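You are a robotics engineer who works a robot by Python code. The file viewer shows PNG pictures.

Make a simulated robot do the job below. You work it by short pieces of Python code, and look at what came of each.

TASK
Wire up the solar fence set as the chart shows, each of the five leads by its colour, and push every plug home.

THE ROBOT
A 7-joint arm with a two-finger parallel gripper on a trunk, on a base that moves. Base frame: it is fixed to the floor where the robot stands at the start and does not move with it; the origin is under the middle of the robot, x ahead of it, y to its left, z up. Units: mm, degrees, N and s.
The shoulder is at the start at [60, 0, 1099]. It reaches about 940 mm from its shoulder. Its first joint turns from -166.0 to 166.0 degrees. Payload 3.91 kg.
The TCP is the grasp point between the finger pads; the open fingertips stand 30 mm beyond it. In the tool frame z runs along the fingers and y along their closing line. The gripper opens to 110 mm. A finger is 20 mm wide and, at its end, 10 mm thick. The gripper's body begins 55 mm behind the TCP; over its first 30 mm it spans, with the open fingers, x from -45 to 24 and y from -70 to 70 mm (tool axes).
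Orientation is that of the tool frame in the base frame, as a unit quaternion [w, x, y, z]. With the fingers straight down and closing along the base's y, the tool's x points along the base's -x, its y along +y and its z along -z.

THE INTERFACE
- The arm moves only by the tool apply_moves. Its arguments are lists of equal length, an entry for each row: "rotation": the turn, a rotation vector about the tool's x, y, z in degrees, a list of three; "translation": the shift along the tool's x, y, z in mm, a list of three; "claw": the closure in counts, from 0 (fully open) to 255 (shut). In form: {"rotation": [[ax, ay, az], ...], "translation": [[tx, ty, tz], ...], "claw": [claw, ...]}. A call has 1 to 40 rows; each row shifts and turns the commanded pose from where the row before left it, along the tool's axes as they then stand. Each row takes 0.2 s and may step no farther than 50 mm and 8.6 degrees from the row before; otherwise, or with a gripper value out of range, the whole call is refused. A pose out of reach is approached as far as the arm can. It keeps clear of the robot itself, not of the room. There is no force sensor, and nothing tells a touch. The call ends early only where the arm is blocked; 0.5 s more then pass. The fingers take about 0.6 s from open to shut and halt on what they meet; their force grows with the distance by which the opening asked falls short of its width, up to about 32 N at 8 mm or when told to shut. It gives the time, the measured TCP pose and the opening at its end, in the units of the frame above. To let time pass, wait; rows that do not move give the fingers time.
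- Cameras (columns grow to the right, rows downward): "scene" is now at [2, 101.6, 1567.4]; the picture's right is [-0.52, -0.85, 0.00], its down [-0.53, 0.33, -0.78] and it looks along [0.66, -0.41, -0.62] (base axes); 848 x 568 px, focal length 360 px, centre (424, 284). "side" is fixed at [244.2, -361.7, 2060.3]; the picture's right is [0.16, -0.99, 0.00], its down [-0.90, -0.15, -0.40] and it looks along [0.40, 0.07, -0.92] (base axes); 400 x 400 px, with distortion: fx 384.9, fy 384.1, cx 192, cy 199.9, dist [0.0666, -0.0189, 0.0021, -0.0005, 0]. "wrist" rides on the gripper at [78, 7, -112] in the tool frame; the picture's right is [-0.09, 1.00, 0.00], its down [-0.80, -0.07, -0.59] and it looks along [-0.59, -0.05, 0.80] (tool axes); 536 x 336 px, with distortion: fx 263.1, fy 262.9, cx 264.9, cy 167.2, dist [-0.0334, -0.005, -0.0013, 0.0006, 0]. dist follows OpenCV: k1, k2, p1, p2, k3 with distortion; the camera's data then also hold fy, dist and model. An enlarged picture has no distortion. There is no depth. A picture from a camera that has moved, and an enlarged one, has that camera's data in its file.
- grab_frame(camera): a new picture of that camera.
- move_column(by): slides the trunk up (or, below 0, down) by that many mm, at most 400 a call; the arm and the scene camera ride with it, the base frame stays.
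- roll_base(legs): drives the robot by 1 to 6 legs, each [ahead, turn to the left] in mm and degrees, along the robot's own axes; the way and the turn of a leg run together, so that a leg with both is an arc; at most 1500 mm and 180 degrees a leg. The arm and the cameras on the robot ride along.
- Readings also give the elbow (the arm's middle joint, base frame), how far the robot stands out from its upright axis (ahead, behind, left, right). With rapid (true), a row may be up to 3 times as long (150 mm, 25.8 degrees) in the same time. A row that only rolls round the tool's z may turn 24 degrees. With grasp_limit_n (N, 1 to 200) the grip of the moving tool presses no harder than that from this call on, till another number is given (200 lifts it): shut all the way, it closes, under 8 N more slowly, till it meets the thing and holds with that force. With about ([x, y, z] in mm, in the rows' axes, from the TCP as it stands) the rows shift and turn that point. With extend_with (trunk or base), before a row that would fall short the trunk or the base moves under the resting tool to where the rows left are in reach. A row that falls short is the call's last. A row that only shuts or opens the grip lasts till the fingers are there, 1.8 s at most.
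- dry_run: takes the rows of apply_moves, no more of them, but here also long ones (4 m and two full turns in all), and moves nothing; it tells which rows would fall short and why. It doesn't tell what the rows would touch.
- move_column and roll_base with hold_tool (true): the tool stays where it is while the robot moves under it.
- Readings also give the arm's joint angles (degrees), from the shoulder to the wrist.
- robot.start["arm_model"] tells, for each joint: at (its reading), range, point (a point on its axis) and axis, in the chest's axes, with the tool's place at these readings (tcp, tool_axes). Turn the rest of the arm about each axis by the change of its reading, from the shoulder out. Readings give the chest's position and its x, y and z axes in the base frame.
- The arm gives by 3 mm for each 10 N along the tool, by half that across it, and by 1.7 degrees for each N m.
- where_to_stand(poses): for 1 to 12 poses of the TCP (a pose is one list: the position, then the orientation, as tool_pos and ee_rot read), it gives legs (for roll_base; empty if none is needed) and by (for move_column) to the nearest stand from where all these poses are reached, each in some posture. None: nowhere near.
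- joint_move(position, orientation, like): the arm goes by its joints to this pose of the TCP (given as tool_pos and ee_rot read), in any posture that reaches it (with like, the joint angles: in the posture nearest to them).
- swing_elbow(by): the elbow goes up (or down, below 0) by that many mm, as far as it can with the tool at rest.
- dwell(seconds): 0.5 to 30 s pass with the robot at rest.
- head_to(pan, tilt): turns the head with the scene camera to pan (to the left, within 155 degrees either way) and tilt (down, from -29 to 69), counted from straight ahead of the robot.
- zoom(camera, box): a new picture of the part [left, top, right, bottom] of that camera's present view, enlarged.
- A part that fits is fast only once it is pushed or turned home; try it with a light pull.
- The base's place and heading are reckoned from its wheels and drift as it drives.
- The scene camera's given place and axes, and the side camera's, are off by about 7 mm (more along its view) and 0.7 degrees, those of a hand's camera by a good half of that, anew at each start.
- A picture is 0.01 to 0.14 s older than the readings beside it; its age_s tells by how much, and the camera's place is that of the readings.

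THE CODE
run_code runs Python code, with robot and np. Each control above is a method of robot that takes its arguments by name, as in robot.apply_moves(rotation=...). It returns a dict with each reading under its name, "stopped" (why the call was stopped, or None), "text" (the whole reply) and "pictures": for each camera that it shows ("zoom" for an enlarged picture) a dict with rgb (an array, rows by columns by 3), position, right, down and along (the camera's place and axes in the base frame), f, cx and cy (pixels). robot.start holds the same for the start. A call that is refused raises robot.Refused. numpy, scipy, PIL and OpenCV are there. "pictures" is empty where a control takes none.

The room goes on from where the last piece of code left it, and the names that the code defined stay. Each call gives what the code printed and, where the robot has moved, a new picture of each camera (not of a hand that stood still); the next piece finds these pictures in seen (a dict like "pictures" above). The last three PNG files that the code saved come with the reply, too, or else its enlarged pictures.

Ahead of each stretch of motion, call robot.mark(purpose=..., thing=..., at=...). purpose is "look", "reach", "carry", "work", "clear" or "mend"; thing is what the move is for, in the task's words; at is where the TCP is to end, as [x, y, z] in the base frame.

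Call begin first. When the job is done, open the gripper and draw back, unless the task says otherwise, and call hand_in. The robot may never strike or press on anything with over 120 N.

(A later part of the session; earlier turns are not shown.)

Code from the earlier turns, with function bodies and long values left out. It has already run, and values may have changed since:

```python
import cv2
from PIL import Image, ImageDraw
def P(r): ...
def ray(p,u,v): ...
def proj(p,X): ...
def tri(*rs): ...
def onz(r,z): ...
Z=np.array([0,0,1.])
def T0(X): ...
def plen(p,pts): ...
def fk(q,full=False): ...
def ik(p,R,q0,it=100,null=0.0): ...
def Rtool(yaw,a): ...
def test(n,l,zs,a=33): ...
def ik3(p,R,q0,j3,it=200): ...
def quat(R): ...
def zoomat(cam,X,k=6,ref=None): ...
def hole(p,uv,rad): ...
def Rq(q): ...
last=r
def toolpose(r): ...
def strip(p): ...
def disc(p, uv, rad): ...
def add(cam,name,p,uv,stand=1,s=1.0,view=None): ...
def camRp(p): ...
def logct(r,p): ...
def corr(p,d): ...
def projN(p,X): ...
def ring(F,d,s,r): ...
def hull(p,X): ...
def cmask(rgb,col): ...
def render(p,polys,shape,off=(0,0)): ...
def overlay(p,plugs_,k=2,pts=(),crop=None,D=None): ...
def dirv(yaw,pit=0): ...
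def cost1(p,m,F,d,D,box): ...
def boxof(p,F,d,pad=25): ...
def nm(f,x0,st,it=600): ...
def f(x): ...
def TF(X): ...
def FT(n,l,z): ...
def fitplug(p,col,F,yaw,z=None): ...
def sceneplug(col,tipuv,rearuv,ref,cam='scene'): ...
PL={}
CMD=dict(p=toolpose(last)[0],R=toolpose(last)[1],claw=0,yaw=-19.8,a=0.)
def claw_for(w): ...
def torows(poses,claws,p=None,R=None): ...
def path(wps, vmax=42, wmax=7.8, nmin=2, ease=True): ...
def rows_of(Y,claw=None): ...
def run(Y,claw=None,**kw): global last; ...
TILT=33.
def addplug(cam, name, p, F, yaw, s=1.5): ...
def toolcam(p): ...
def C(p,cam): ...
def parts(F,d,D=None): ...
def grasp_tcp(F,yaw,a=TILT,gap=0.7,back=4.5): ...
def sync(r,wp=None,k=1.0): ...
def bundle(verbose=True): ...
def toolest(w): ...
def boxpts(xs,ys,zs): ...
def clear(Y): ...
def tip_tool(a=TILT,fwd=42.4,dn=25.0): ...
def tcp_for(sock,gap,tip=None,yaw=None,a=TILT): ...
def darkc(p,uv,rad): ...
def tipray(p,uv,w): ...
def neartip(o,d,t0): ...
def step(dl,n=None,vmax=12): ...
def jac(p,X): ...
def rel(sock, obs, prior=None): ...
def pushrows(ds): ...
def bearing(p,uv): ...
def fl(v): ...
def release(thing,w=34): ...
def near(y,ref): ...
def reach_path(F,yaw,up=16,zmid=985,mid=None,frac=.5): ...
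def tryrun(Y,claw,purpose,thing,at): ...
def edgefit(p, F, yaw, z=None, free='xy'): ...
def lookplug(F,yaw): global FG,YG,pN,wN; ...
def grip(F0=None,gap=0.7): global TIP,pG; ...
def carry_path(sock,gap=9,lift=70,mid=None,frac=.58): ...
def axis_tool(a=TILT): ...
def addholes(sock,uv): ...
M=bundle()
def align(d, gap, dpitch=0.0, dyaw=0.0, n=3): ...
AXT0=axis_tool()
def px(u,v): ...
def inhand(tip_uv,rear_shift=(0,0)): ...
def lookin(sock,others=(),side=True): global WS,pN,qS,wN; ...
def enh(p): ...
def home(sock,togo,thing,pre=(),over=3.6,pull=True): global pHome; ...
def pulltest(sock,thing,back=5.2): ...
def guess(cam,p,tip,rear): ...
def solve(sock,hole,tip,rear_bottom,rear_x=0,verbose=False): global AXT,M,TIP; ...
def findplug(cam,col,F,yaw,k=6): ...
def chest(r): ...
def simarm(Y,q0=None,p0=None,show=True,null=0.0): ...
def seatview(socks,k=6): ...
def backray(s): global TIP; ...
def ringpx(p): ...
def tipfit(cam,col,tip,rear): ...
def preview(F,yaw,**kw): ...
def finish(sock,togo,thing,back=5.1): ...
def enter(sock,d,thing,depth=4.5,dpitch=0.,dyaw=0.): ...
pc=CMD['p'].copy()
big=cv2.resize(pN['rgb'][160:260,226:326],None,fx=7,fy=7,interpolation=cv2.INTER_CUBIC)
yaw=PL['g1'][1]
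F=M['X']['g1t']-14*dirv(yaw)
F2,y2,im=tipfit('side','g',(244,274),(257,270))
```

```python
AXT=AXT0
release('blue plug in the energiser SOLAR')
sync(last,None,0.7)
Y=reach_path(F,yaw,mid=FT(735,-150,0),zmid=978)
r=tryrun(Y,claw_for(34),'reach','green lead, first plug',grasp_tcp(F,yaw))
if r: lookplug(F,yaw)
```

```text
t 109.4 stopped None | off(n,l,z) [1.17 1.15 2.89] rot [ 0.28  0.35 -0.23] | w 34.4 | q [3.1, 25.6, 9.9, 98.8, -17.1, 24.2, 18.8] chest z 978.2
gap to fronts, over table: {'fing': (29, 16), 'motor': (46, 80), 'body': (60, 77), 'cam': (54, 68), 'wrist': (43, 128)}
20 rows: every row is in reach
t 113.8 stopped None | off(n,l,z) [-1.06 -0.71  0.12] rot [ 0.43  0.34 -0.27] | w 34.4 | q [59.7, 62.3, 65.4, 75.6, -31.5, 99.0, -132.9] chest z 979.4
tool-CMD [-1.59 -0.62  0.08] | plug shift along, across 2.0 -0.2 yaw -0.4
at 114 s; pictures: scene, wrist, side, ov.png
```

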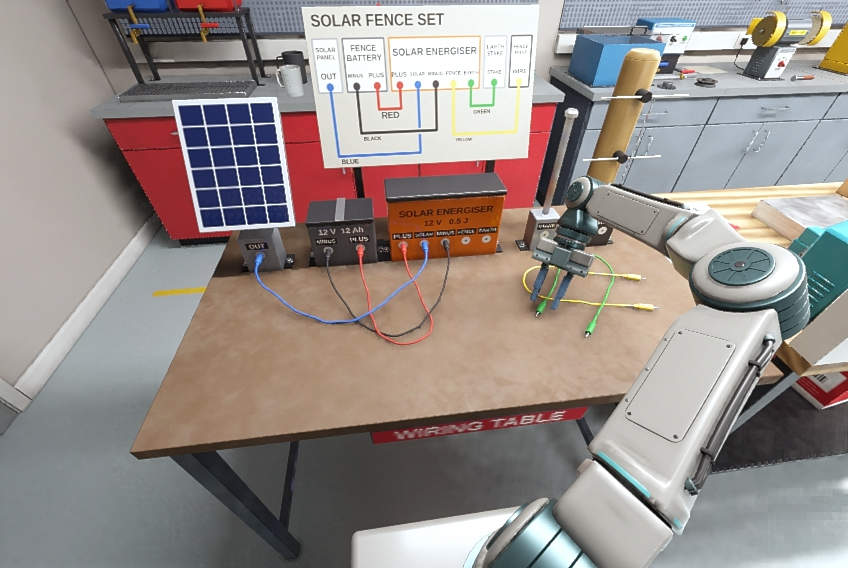

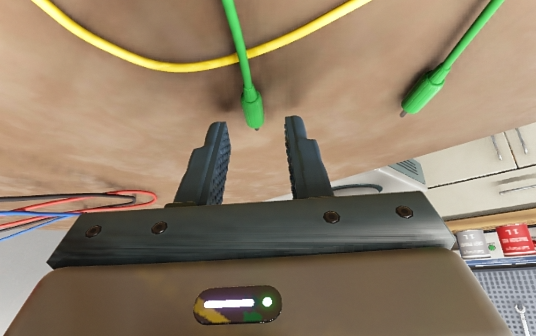

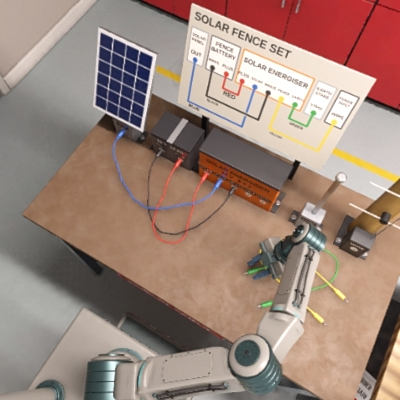

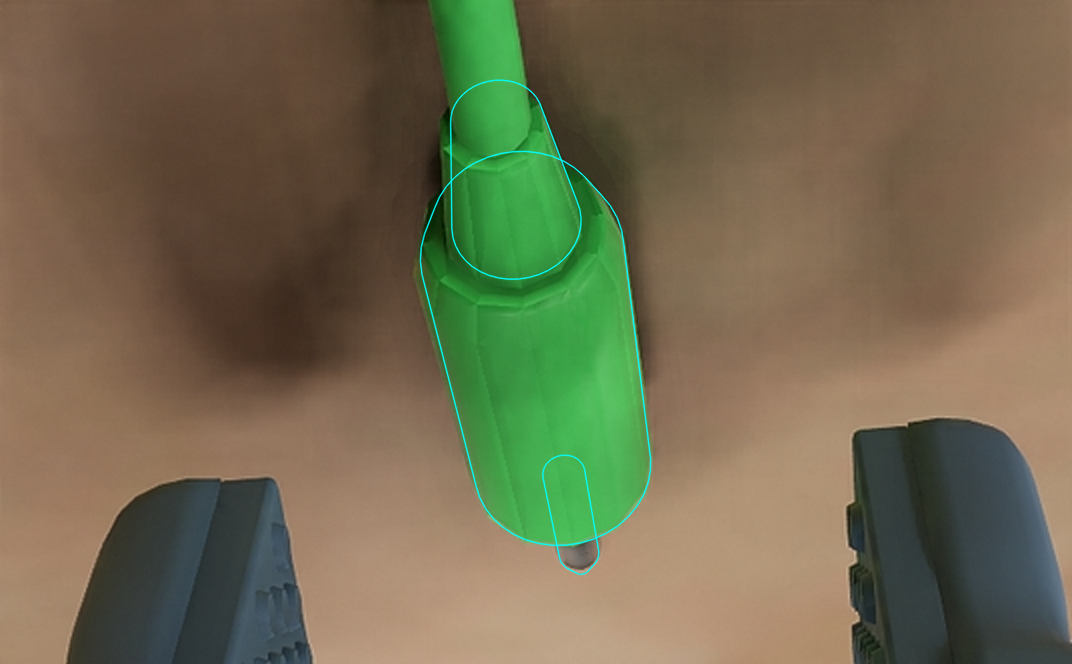

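```python
r=grip(F,gap=0.3)
AXT=AXT0
Y=carry_path('EEAR',gap=9,mid=FT(748,-212,0),lift=60,frac=.6);_=simarm(Y);clear(Y)
```

```text
dz -0.36 to go along, across, z 0.6 -1.4 -16.1
t 115.7 stopped None | off(n,l,z) [0.7  0.35 1.62] rot [ 0.34  0.22 -0.5 ] | w 11.7 | q [59.4, 63.3, 64.7, 76.2, -31.9, 97.4, -132.6] chest z 979.4
0 [  60.   62.   65.   76.  -31.   97. -132.] elbow [ 439. -355. 1142.]
5 [  68.   54.   66.   85.  -17.   80. -105.] elbow [ 391. -355. 1188.]
10 [ 71.  44.  63.  98.  -7.  53. -77.] elbow [ 360. -324. 1241.]
15 [ 60.  32.  50. 107.  -1.  28. -46.] elbow [ 372. -253. 1289.]
20 [ 27.  30.  19. 100.  -6.  20.  -8.] elbow [ 437. -164. 1291.]
20 [ 27.  30.  19. 100.  -6.  20.  -8.] elbow [ 437. -164. 1291.]
gap to fronts, over table: {'fing': (27, 12), 'motor': (44, 76), 'body': (60, 72), 'cam': (58, 63), 'wrist': (48, 123)}
at 116 s; pictures: scene, wrist, side, ov.png
```

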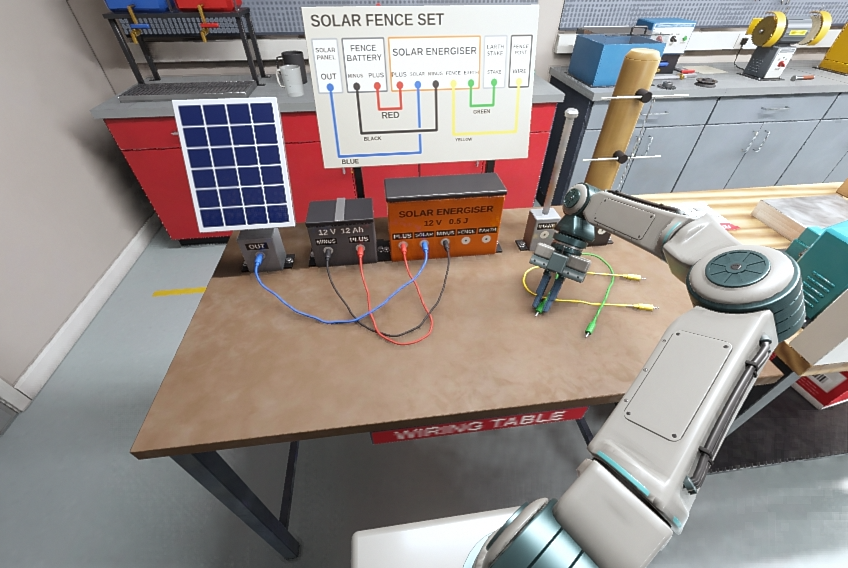

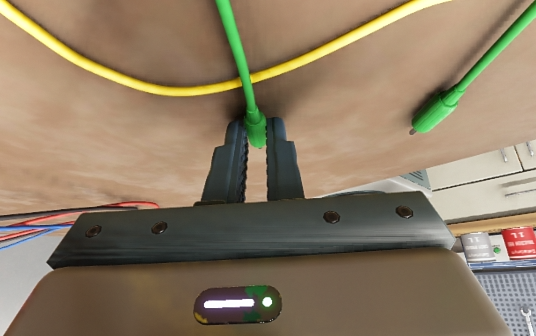

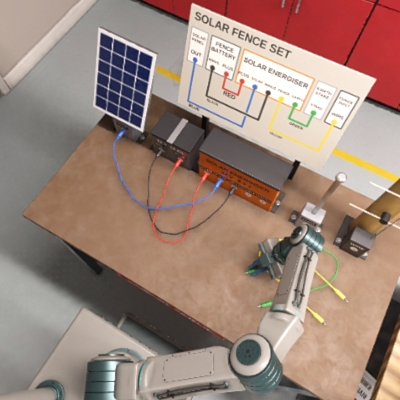

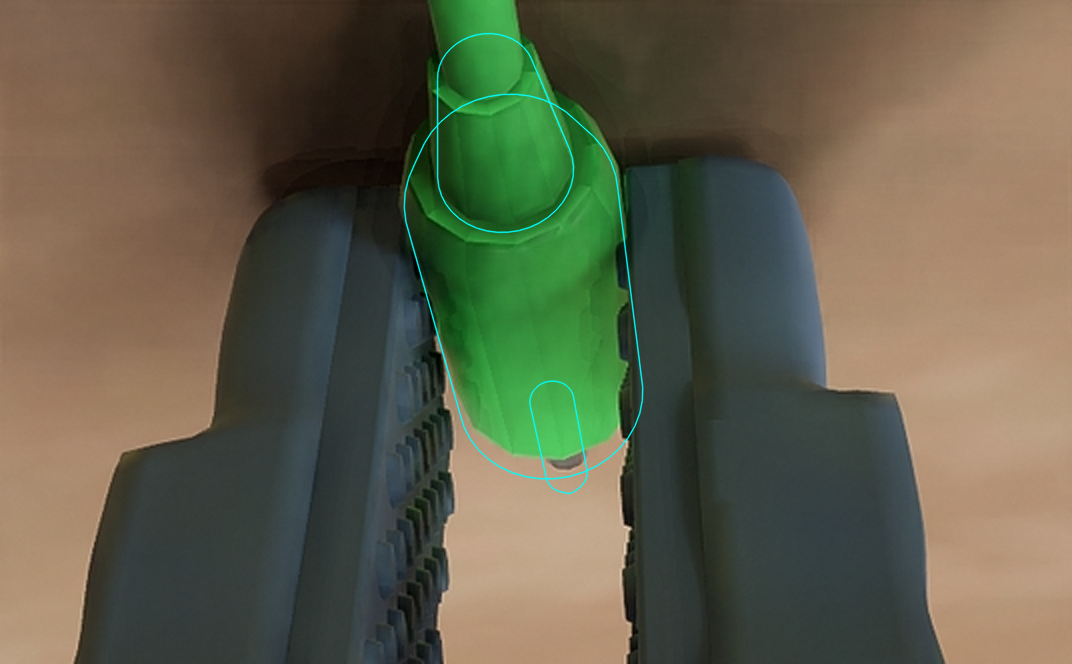

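```python
TIP=tip_tool(dn=25.8)
Y=carry_path('EEAR',gap=9,mid=FT(748,-212,0),lift=60,frac=.6)
r=tryrun(Y,None,'carry','green lead, first plug, to the energiser EARTH',tcp_for('EEAR',-14))
if r: lookin('EEAR',['EFEN','STAKE'],side=False)
```

```text
gap to fronts, over table: {'fing': (27, 12), 'motor': (44, 76), 'body': (60, 72), 'cam': (58, 63), 'wrist': (48, 123)}
21 rows: every row is in reach
t 120.4 stopped None | off(n,l,z) [2.45 0.57 0.57] rot [ 0.29  0.24 -0.29] | w 11.7 | q [27.3, 29.9, 19.0, 99.1, -7.3, 20.3, -6.4] chest z 980.9
tool-CMD [ 1.62 -0.07  1.7 ] hole - tip [ 7.51  0.29 -1.5 ]
px hole [331.4  433.22] px tip [317.49 405.87]
at 120 s; pictures: scene, wrist, side, ov.png
```

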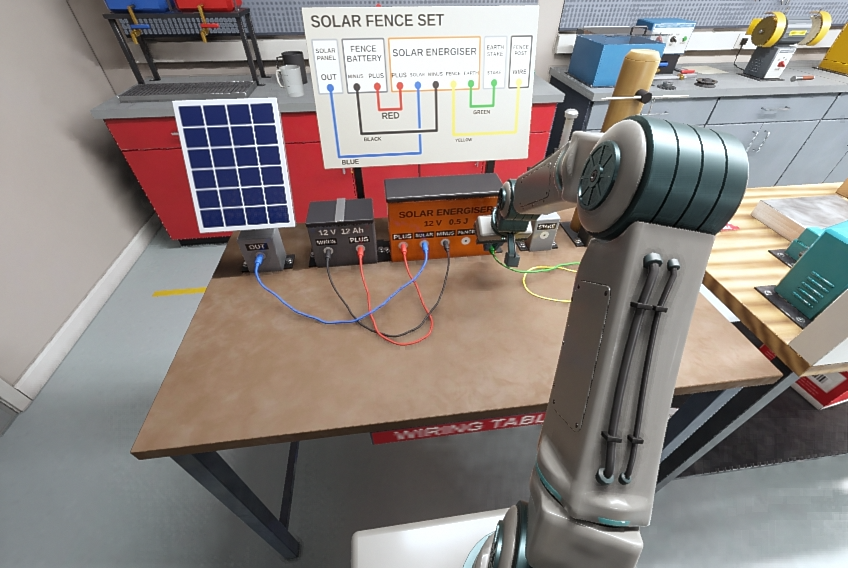

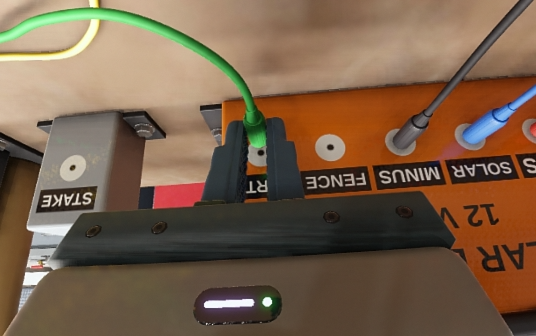

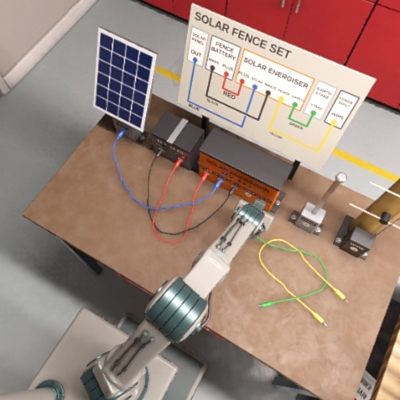

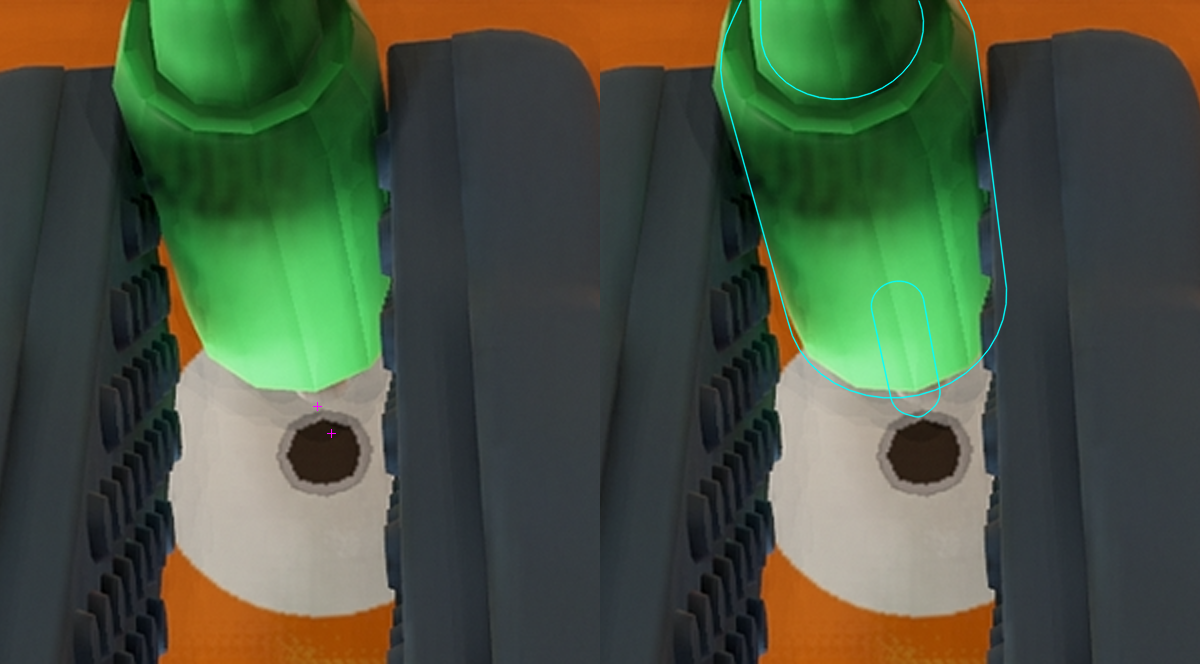

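```python
d=solve('EEAR',(324,452),(324,394),106,-4)
```

```text
EFEN [-5.3   9.54]
STAKE [3.68 9.45]
tip [-21.02   0.45  45.22] plug pitch -2.1 yaw 0.4
hole - tip [ 9.11 -0.77 -0.18] | V [ 0.18 -0.63 -0.54  0.07 -0.01  0.04]
at 120 s; pictures: ov.png
```

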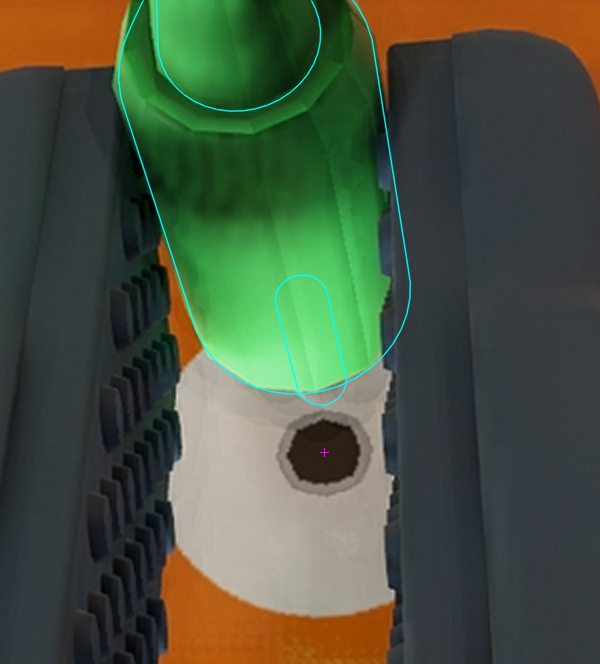

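```python
enter('EEAR',np.array([9.1,-0.77,-0.35]),'green plug in the energiser EARTH',dpitch=1.7,dyaw=-0.3)
```

```text
t 122.0 stopped None | off(n,l,z) [ 0.    0.3  -0.36] rot [-0.14  0.25 -0.72] | w 11.7 | q [25.9, 31.0, 17.8, 97.8, -7.8, 18.5, -5.4] chest z 980.9
tool-CMD [-0.88  0.25  0.61] hole - tip [-3.69  0.01 -0.58]
px hole [317.9  361.18] px tip [324. 394.]
lag -0.4 [(390, 209), (540, 72)]
at 122 s; pictures: scene, wrist, side, ov.png
```

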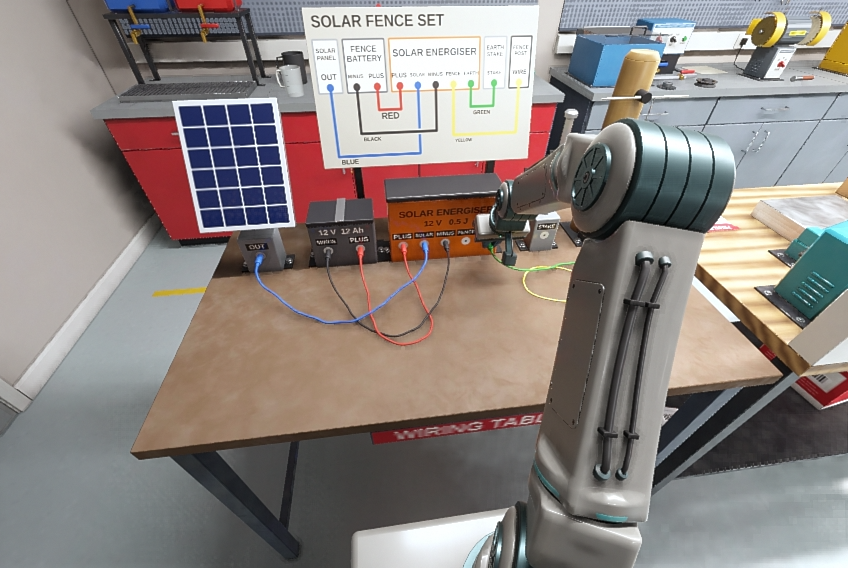

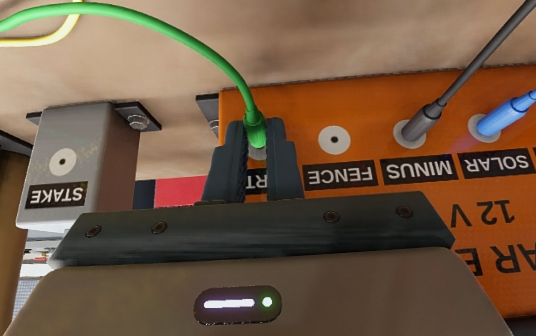

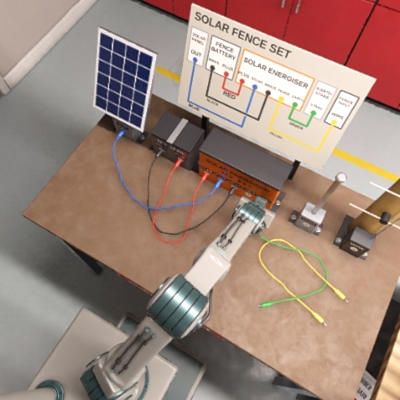

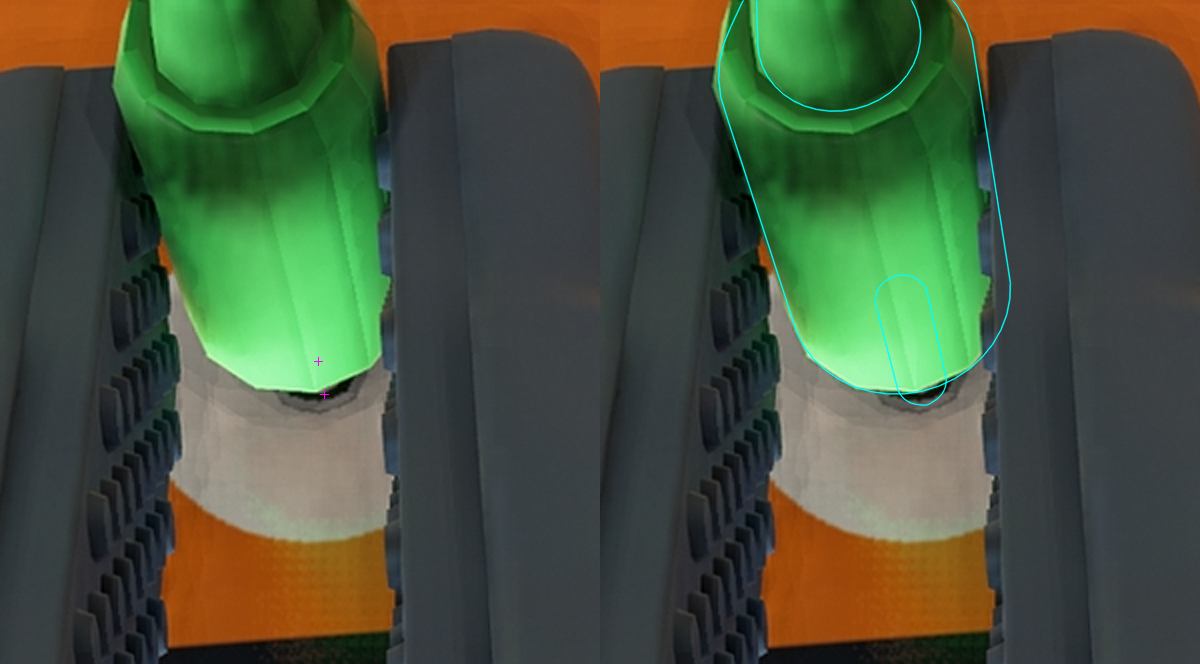

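```python
ok=finish('EEAR',10.2,'green plug in the energiser EARTH')
v=P(robot.zoom(camera='side',box=[235,205,360,330]));Image.fromarray(cv2.resize(v['rgb'],None,fx=2,fy=2,interpolation=cv2.INTER_CUBIC)).save('ov.png')
F,yaw,im=tipfit('side','y',(347,301),(335,290));Image.fromarray(im).save('ov3.png')
```

```text
t 123.3 stopped None | off(n,l,z) [-4.42  0.09 -0.26] rot [ 0.08  0.62 -0.42] | w 11.7 | q [25.2, 32.6, 17.5, 94.9, -7.9, 20.3, -5.3] chest z 980.6
tool-CMD [-5.22  0.53  2.05] hole - tip [-13.39  -0.43  -1.73]
px hole [293.4  274.23] px tip [324. 394.]
lag -4.8
[(390, 118), (474, 57), (574, 50)]
ring 84
t 124.0 stopped None | off(n,l,z) [ 0.5   0.02 -0.56] rot [ 0.12  0.02 -0.12] | w 11.7 | q [25.7, 32.3, 18.0, 95.7, -7.7, 19.4, -5.8] chest z 979.7
tool-CMD [1.17 0.87 0.97] hole - tip [-14.91  -0.95  -1.04]
px hole [283.46 276.44] px tip [324. 394.]
lag 0.8
[(390, 113), (476, 56), (576, 51)]
side [ 757.96 -527.74  866.08] yaw -109.6
at 124 s; pictures: scene, wrist, side, ov2.png, ov.png, ov3.png
```

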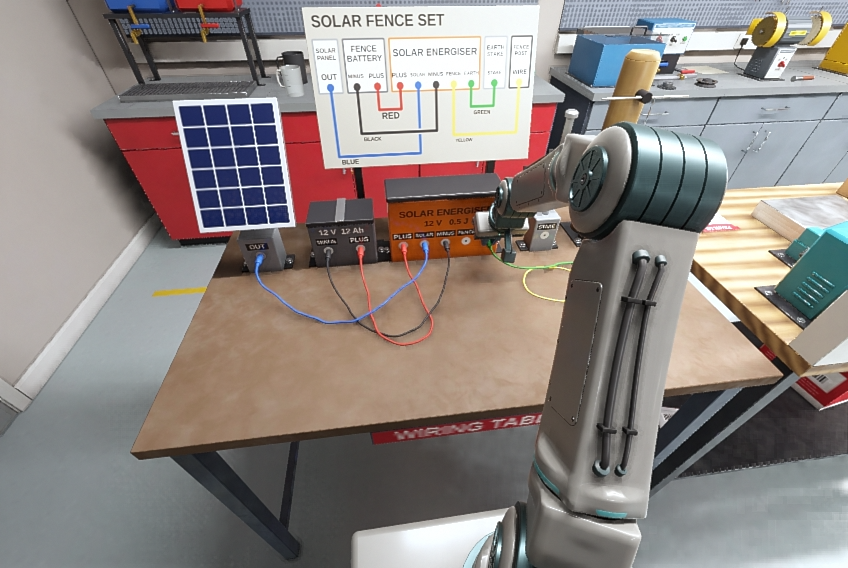

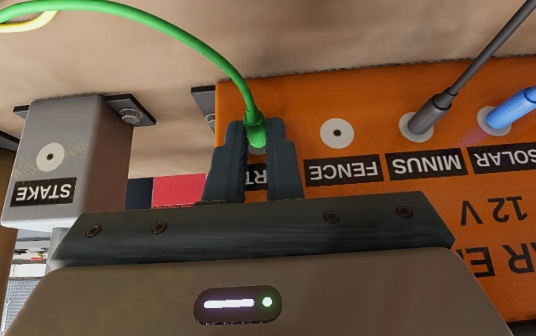

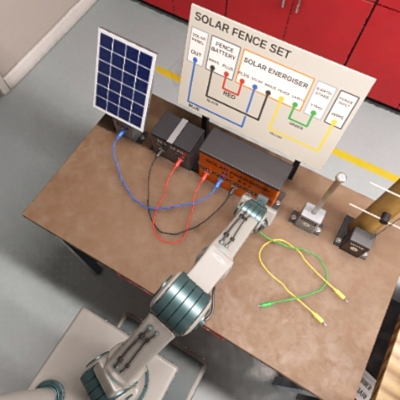

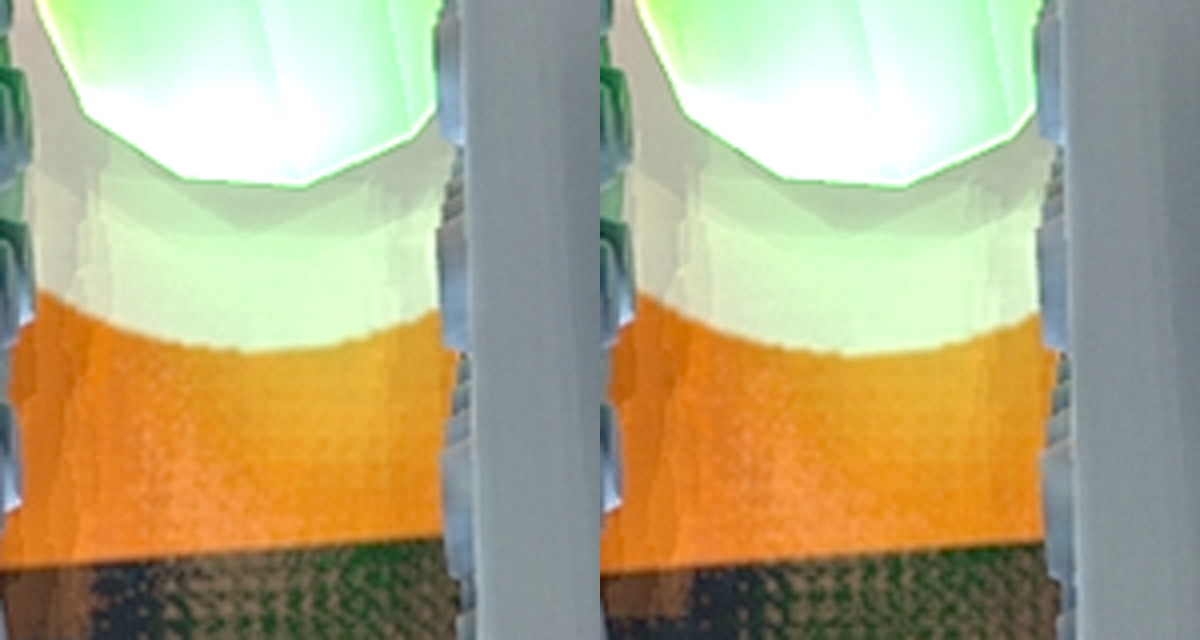

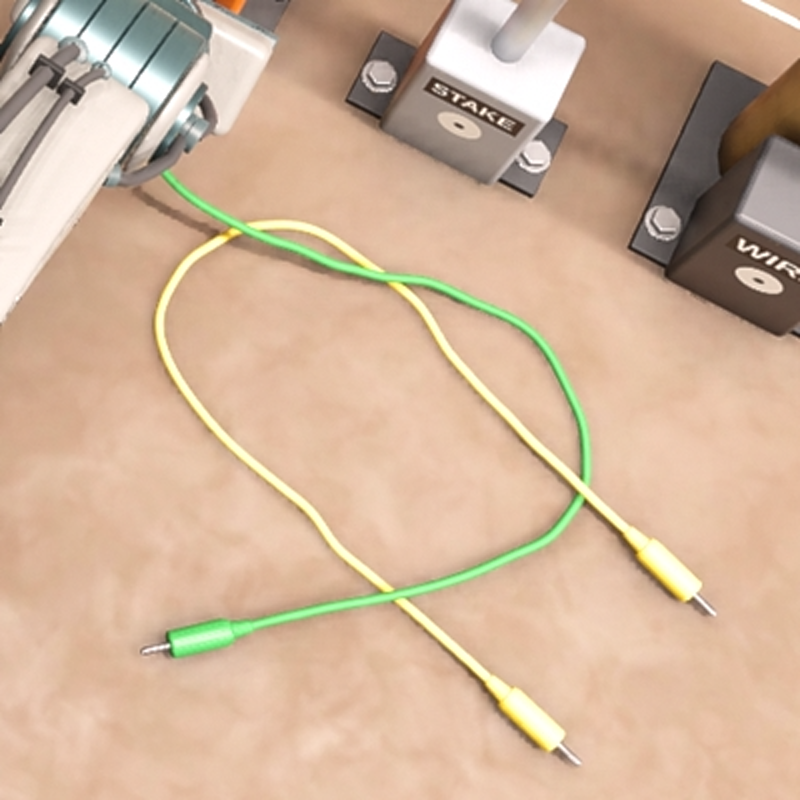

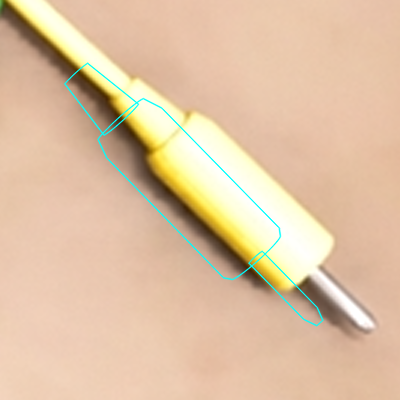

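```python
def clickfit(p,cam,tip,rear):
    pc=C(p,cam);A=onz(ray(pc,*tip),M['zp']);B=onz(ray(pc,*rear),M['zp']);d=A-B;yaw=np.degrees(np.arctan2(d[1],d[0]));F=A-dirv(yaw)*14
    q=C(zoomat(cam,F-dirv(yaw)*14,6,C(robot.grab_frame(camera=cam),cam)),cam);F2,y2=edgefit(q,F,yaw)
    print(cam,TF(F),'->',TF(F2),'yaw',round(yaw-M['th'],1),round(y2-M['th'],1));return F2,y2,overlay(q,[(F2,dirv(y2))],2 if cam=='scene' else 3,crop=(F2-dirv(y2)*12,200))
F,yaw,im=clickfit(v,'side',(715/2,613/2),(645/2,547/2));Image.fromarray(im).save('ov3.png')
print(TF(M['X']['y2t']-14*dirv(yaw)))
_=preview(F,yaw,mid=FT(765,-365,0),zmid=978)
```

```text
side [ 761.65 -535.15  866.08] -> [ 760.75 -536.24  866.08] yaw -106.9 -107.5
[ 759.9  -534.16  866.08]
gap to fronts, over table: {'fing': (32, 16), 'motor': (51, 80), 'body': (34, 77), 'cam': (35, 68), 'wrist': (37, 128)}
0 [26. 32. 18. 96. -8. 19. -6.] elbow [ 451. -167. 1283.]
5 [ 22.  22.   7. 103.  -9.  21.   8.] elbow [ 404. -139. 1317.]
10 [  9.  26. -20.  98. -17.  30.  44.] elbow [ 430. -118. 1306.]
15 [ 14.  46. -30.  70. -10.  52.  67.] elbow [ 521. -165. 1218.]
18 [ 14.  55. -32.  63.  -7.  58.  79.] elbow [ 550. -176. 1173.]
at 124 s; pictures: ov3.png
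```

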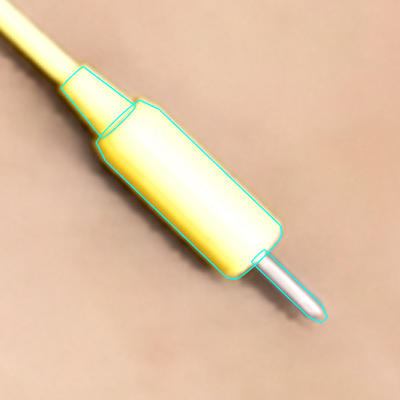

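```python
AXT=AXT0
release('green plug in the energiser EARTH')
sync(last,None,0.7)
Y=reach_path(F,yaw,mid=FT(755,-365,0),zmid=978)
r=tryrun(Y,claw_for(34),'reach','yellow lead, first plug',grasp_tcp(F,yaw))
if r: lookplug(F,yaw)
```

```text
t 125.5 stopped None | off(n,l,z) [-0.59 -1.28 -0.76] rot [ 0.11  0.36 -0.28] | w 33.6 | q [28.6, 27.5, 20.2, 98.8, -6.1, 21.4, -7.3] chest z 979.7
gap to fronts, over table: {'fing': (33, 16), 'motor': (53, 80), 'body': (34, 77), 'cam': (35, 68), 'wrist': (37, 128)}
16 rows: every row is in reach
t 129.2 stopped None | off(n,l,z) [-0.48  1.69  0.73] rot [ 0.3   0.23 -0.28] | w 33.6 | q [14.7, 54.7, -31.7, 63.0, -7.6, 58.7, 79.3] chest z 979.4
tool-CMD [-1.94  1.18  0.75] | plug shift along, across 1.0 -0.7 yaw 1.1
at 129 s; pictures: scene, wrist, side, ov.png
```

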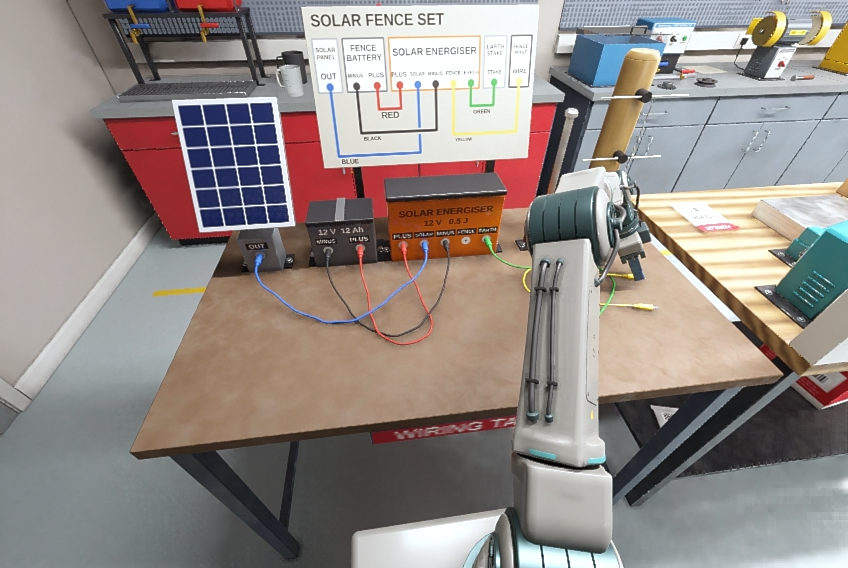

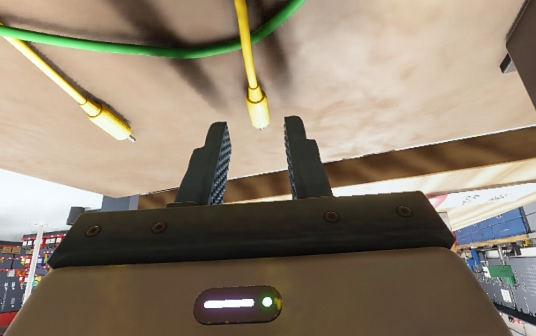

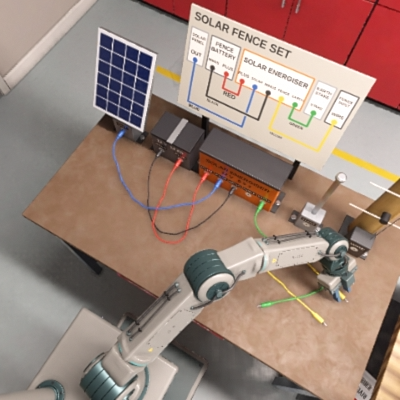

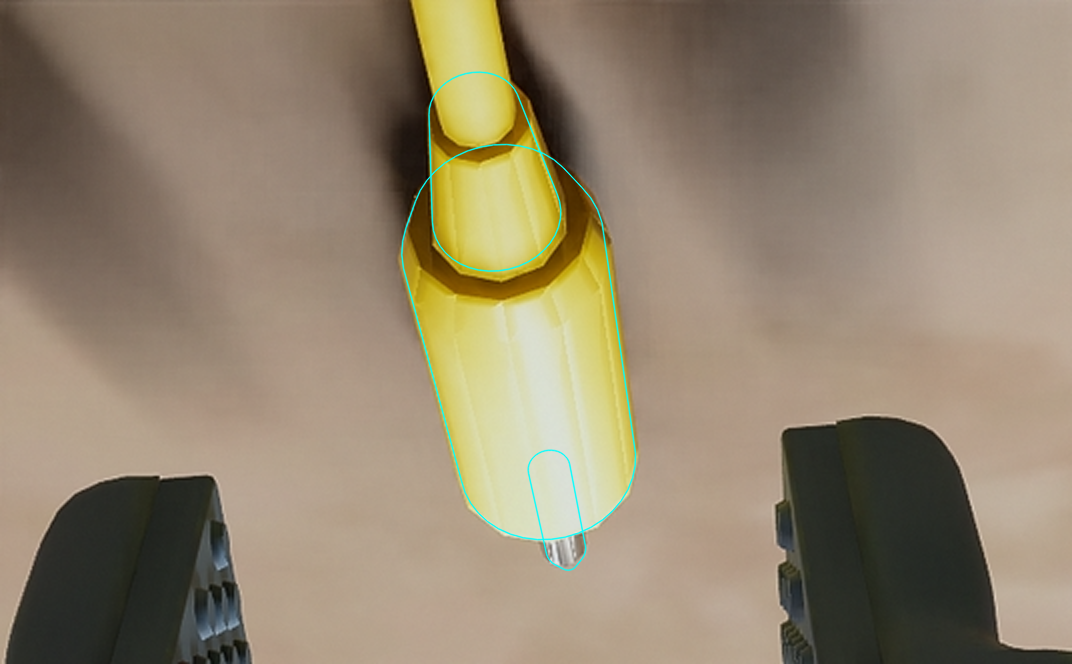

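```python
r=grip(F,gap=0.2)
AXT=AXT0
p0=CMD['p'];y0=CMD['yaw'];y1=M['th'];p1=tcp_for('EFEN',9);f_=lambda s:y0+(y1-y0)*s
Y=path([(p0+Z*22,f_(.03),TILT),(FT(742,-400,p0[2]+66),f_(.38),TILT),(FT(755,-215,p0[2]+70),f_(.76),TILT),(p1-M['N']*30+Z*4,f_(.97),TILT),(p1,y1,TILT)],vmax=30,wmax=7.5)
_=simarm(Y);clear(Y)
```

```text
dz -0.2 to go along, across, z 1.2 0.9 -17.0
t 131.4 stopped None | off(n,l,z) [0.81 0.54 0.13] rot [ 0.28  0.37 -0.6 ] | w 11.3 | q [14.8, 55.6, -31.4, 64.1, -7.7, 56.2, 79.0] chest z 979.4
0 [ 15.  54. -31.  66.  -8.  55.  77.] elbow [ 548. -175. 1179.]
5 [  8.  31. -25.  95. -17.  33.  56.] elbow [ 459. -125. 1287.]
10 [  5.  18. -15. 114. -22.  20.  41.] elbow [ 385.  -98. 1331.]
15 [ 16.  21.  10. 111. -13.  16.  12.] elbow [ 401. -116. 1322.]
18 [ 20.  28.  17. 102. -12.  18.   3.] elbow [ 440. -139. 1297.]
gap to fronts, over table: {'fing': (27, 11), 'motor': (44, 75), 'body': (39, 72), 'cam': (43, 63), 'wrist': (45, 123)}
at 131 s; pictures: scene, wrist, side, ov.png
```

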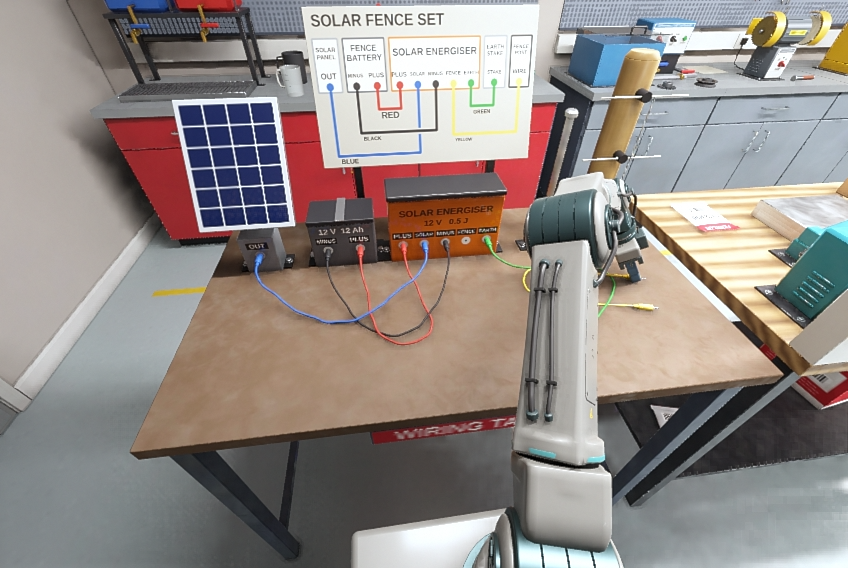

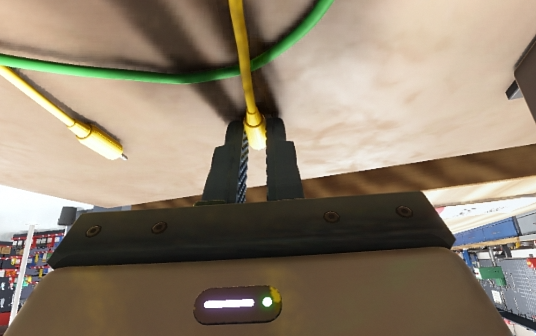

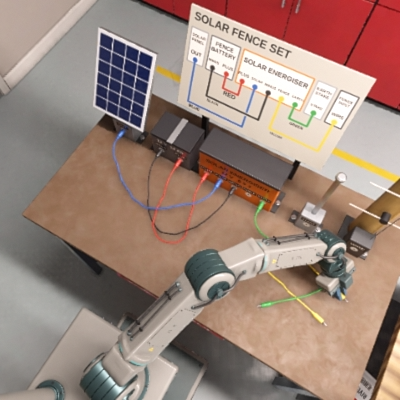

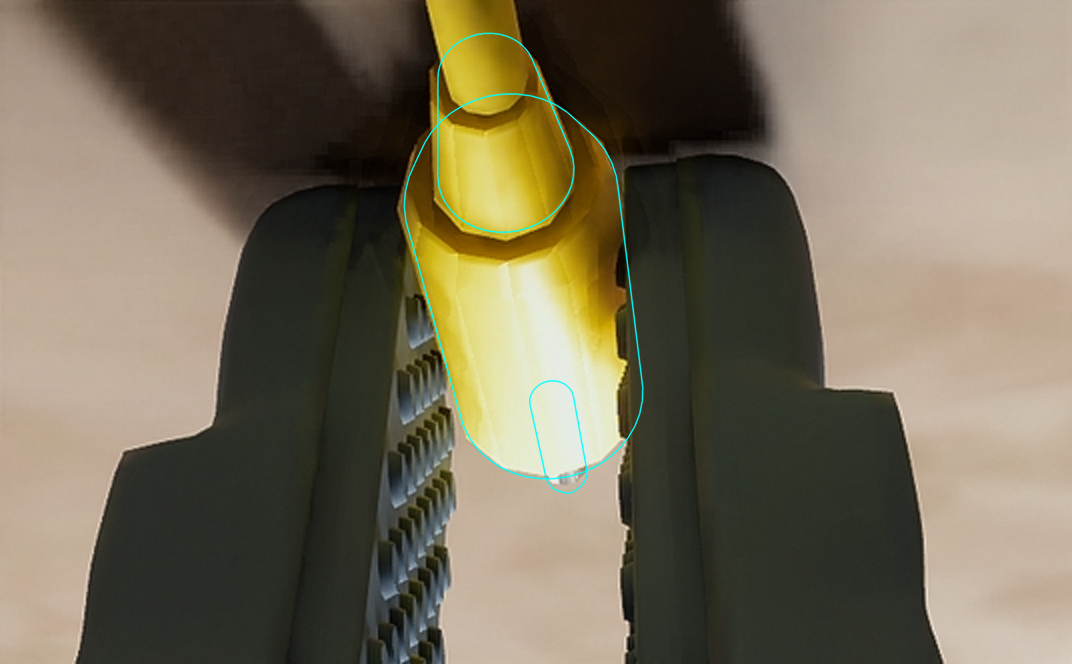

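```python
r=tryrun(Y,None,'carry','yellow lead, first plug, to the energiser FENCE',tcp_for('EFEN',-14))
if r: lookin('EFEN',['STAKE'],side=False)
```

```text
gap to fronts, over table: {'fing': (27, 11), 'motor': (44, 75), 'body': (39, 72), 'cam': (43, 63), 'wrist': (45, 123)}
19 rows: every row is in reach
t 135.7 stopped None | off(n,l,z) [ 3.53 -0.97 -0.76] rot [ 0.17  0.37 -0.31] | w 11.2 | q [20.0, 28.9, 16.5, 100.4, -11.9, 19.3, 3.1] chest z 979.4
tool-CMD [ 3.18 -1.54  0.28] hole - tip [ 5.89  1.69 -0.17]
px hole [353.1  458.72] px tip [318.3  425.07]
at 136 s; pictures: scene, wrist, side, ov.png
```

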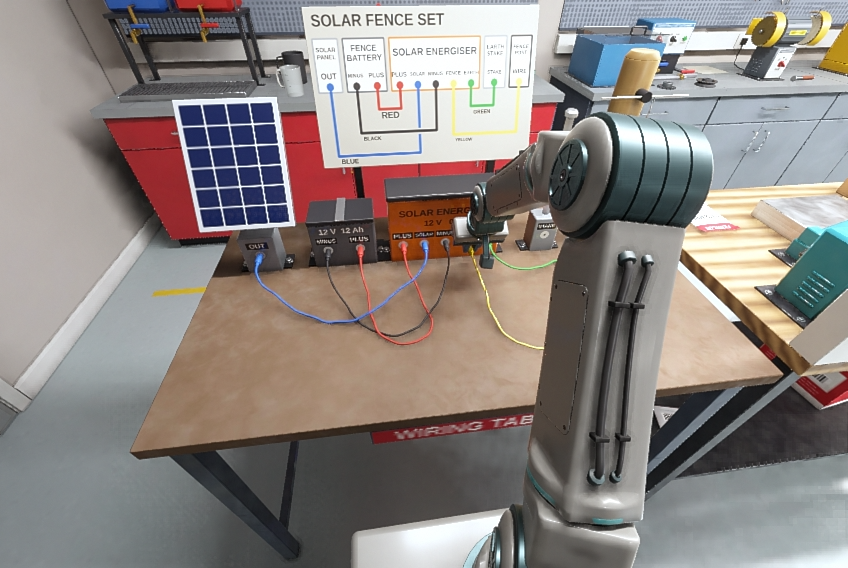

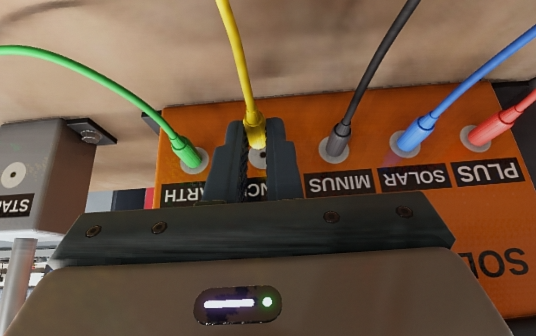

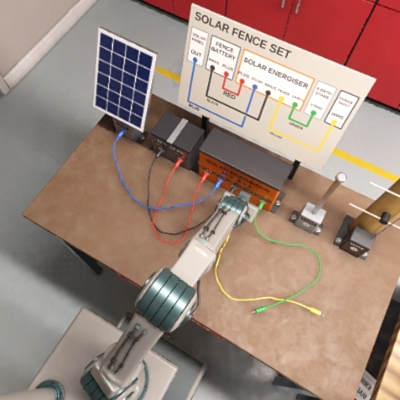

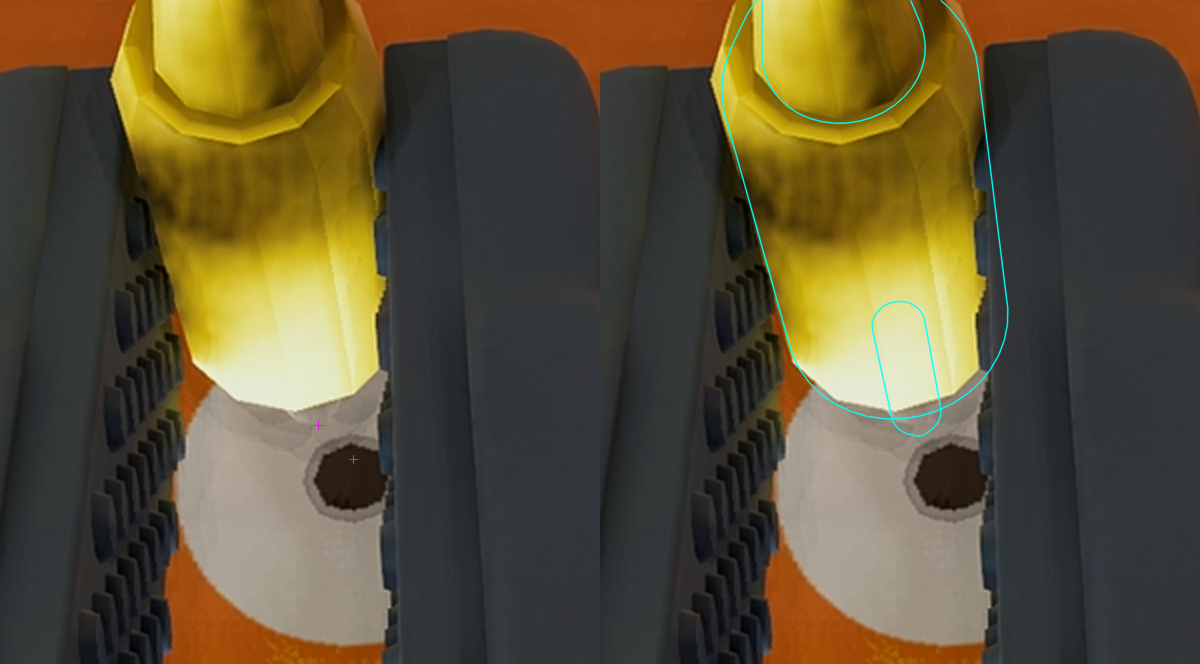

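```python
d=solve('EFEN',(352,478),(317,416),114,-3)
```

```text
STAKE [2.24 9.87]
tip [-21.94  -0.05  44.21] plug pitch -0.6 yaw -0.2
hole - tip [6.52 1.58 1.44] | V [ 0.05 -0.74 -0.18  0.09 -0.01  0.05]
at 136 s; pictures: ov.png
```

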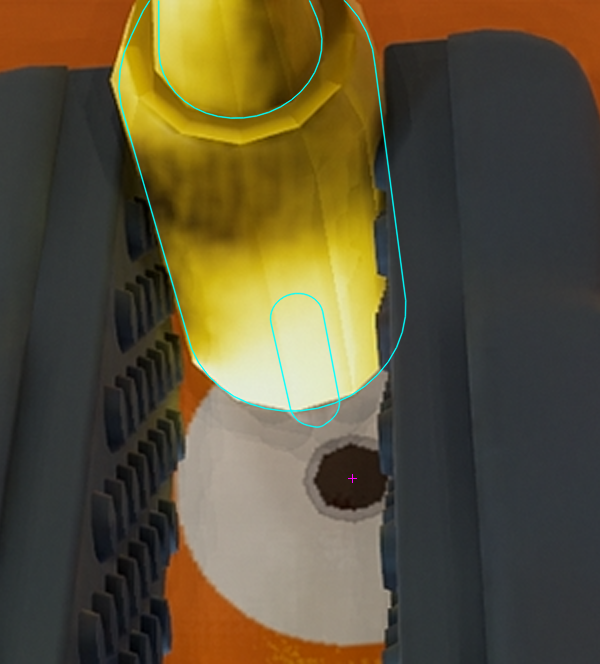

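```python
enter('EFEN',np.array([7.0,1.55,0.95]),'yellow plug in the energiser FENCE',dpitch=0.4)
```

```text
t 137.1 stopped None | off(n,l,z) [ 0.22 -0.01 -0.17] rot [ 0.21  0.18 -0.3 ] | w 11.2 | q [19.1, 30.0, 15.9, 98.6, -12.2, 19.6, 3.5] chest z 979.3
tool-CMD [-0.66 -0.39  0.22] hole - tip [-4.35  0.48  0.22]
px hole [318.83 389.35] px tip [317. 416.]
lag -0.2 [(408, 118), (420, 55), (440, 32), (570, 71)]
at 137 s; pictures: scene, wrist, side, ov.png
```

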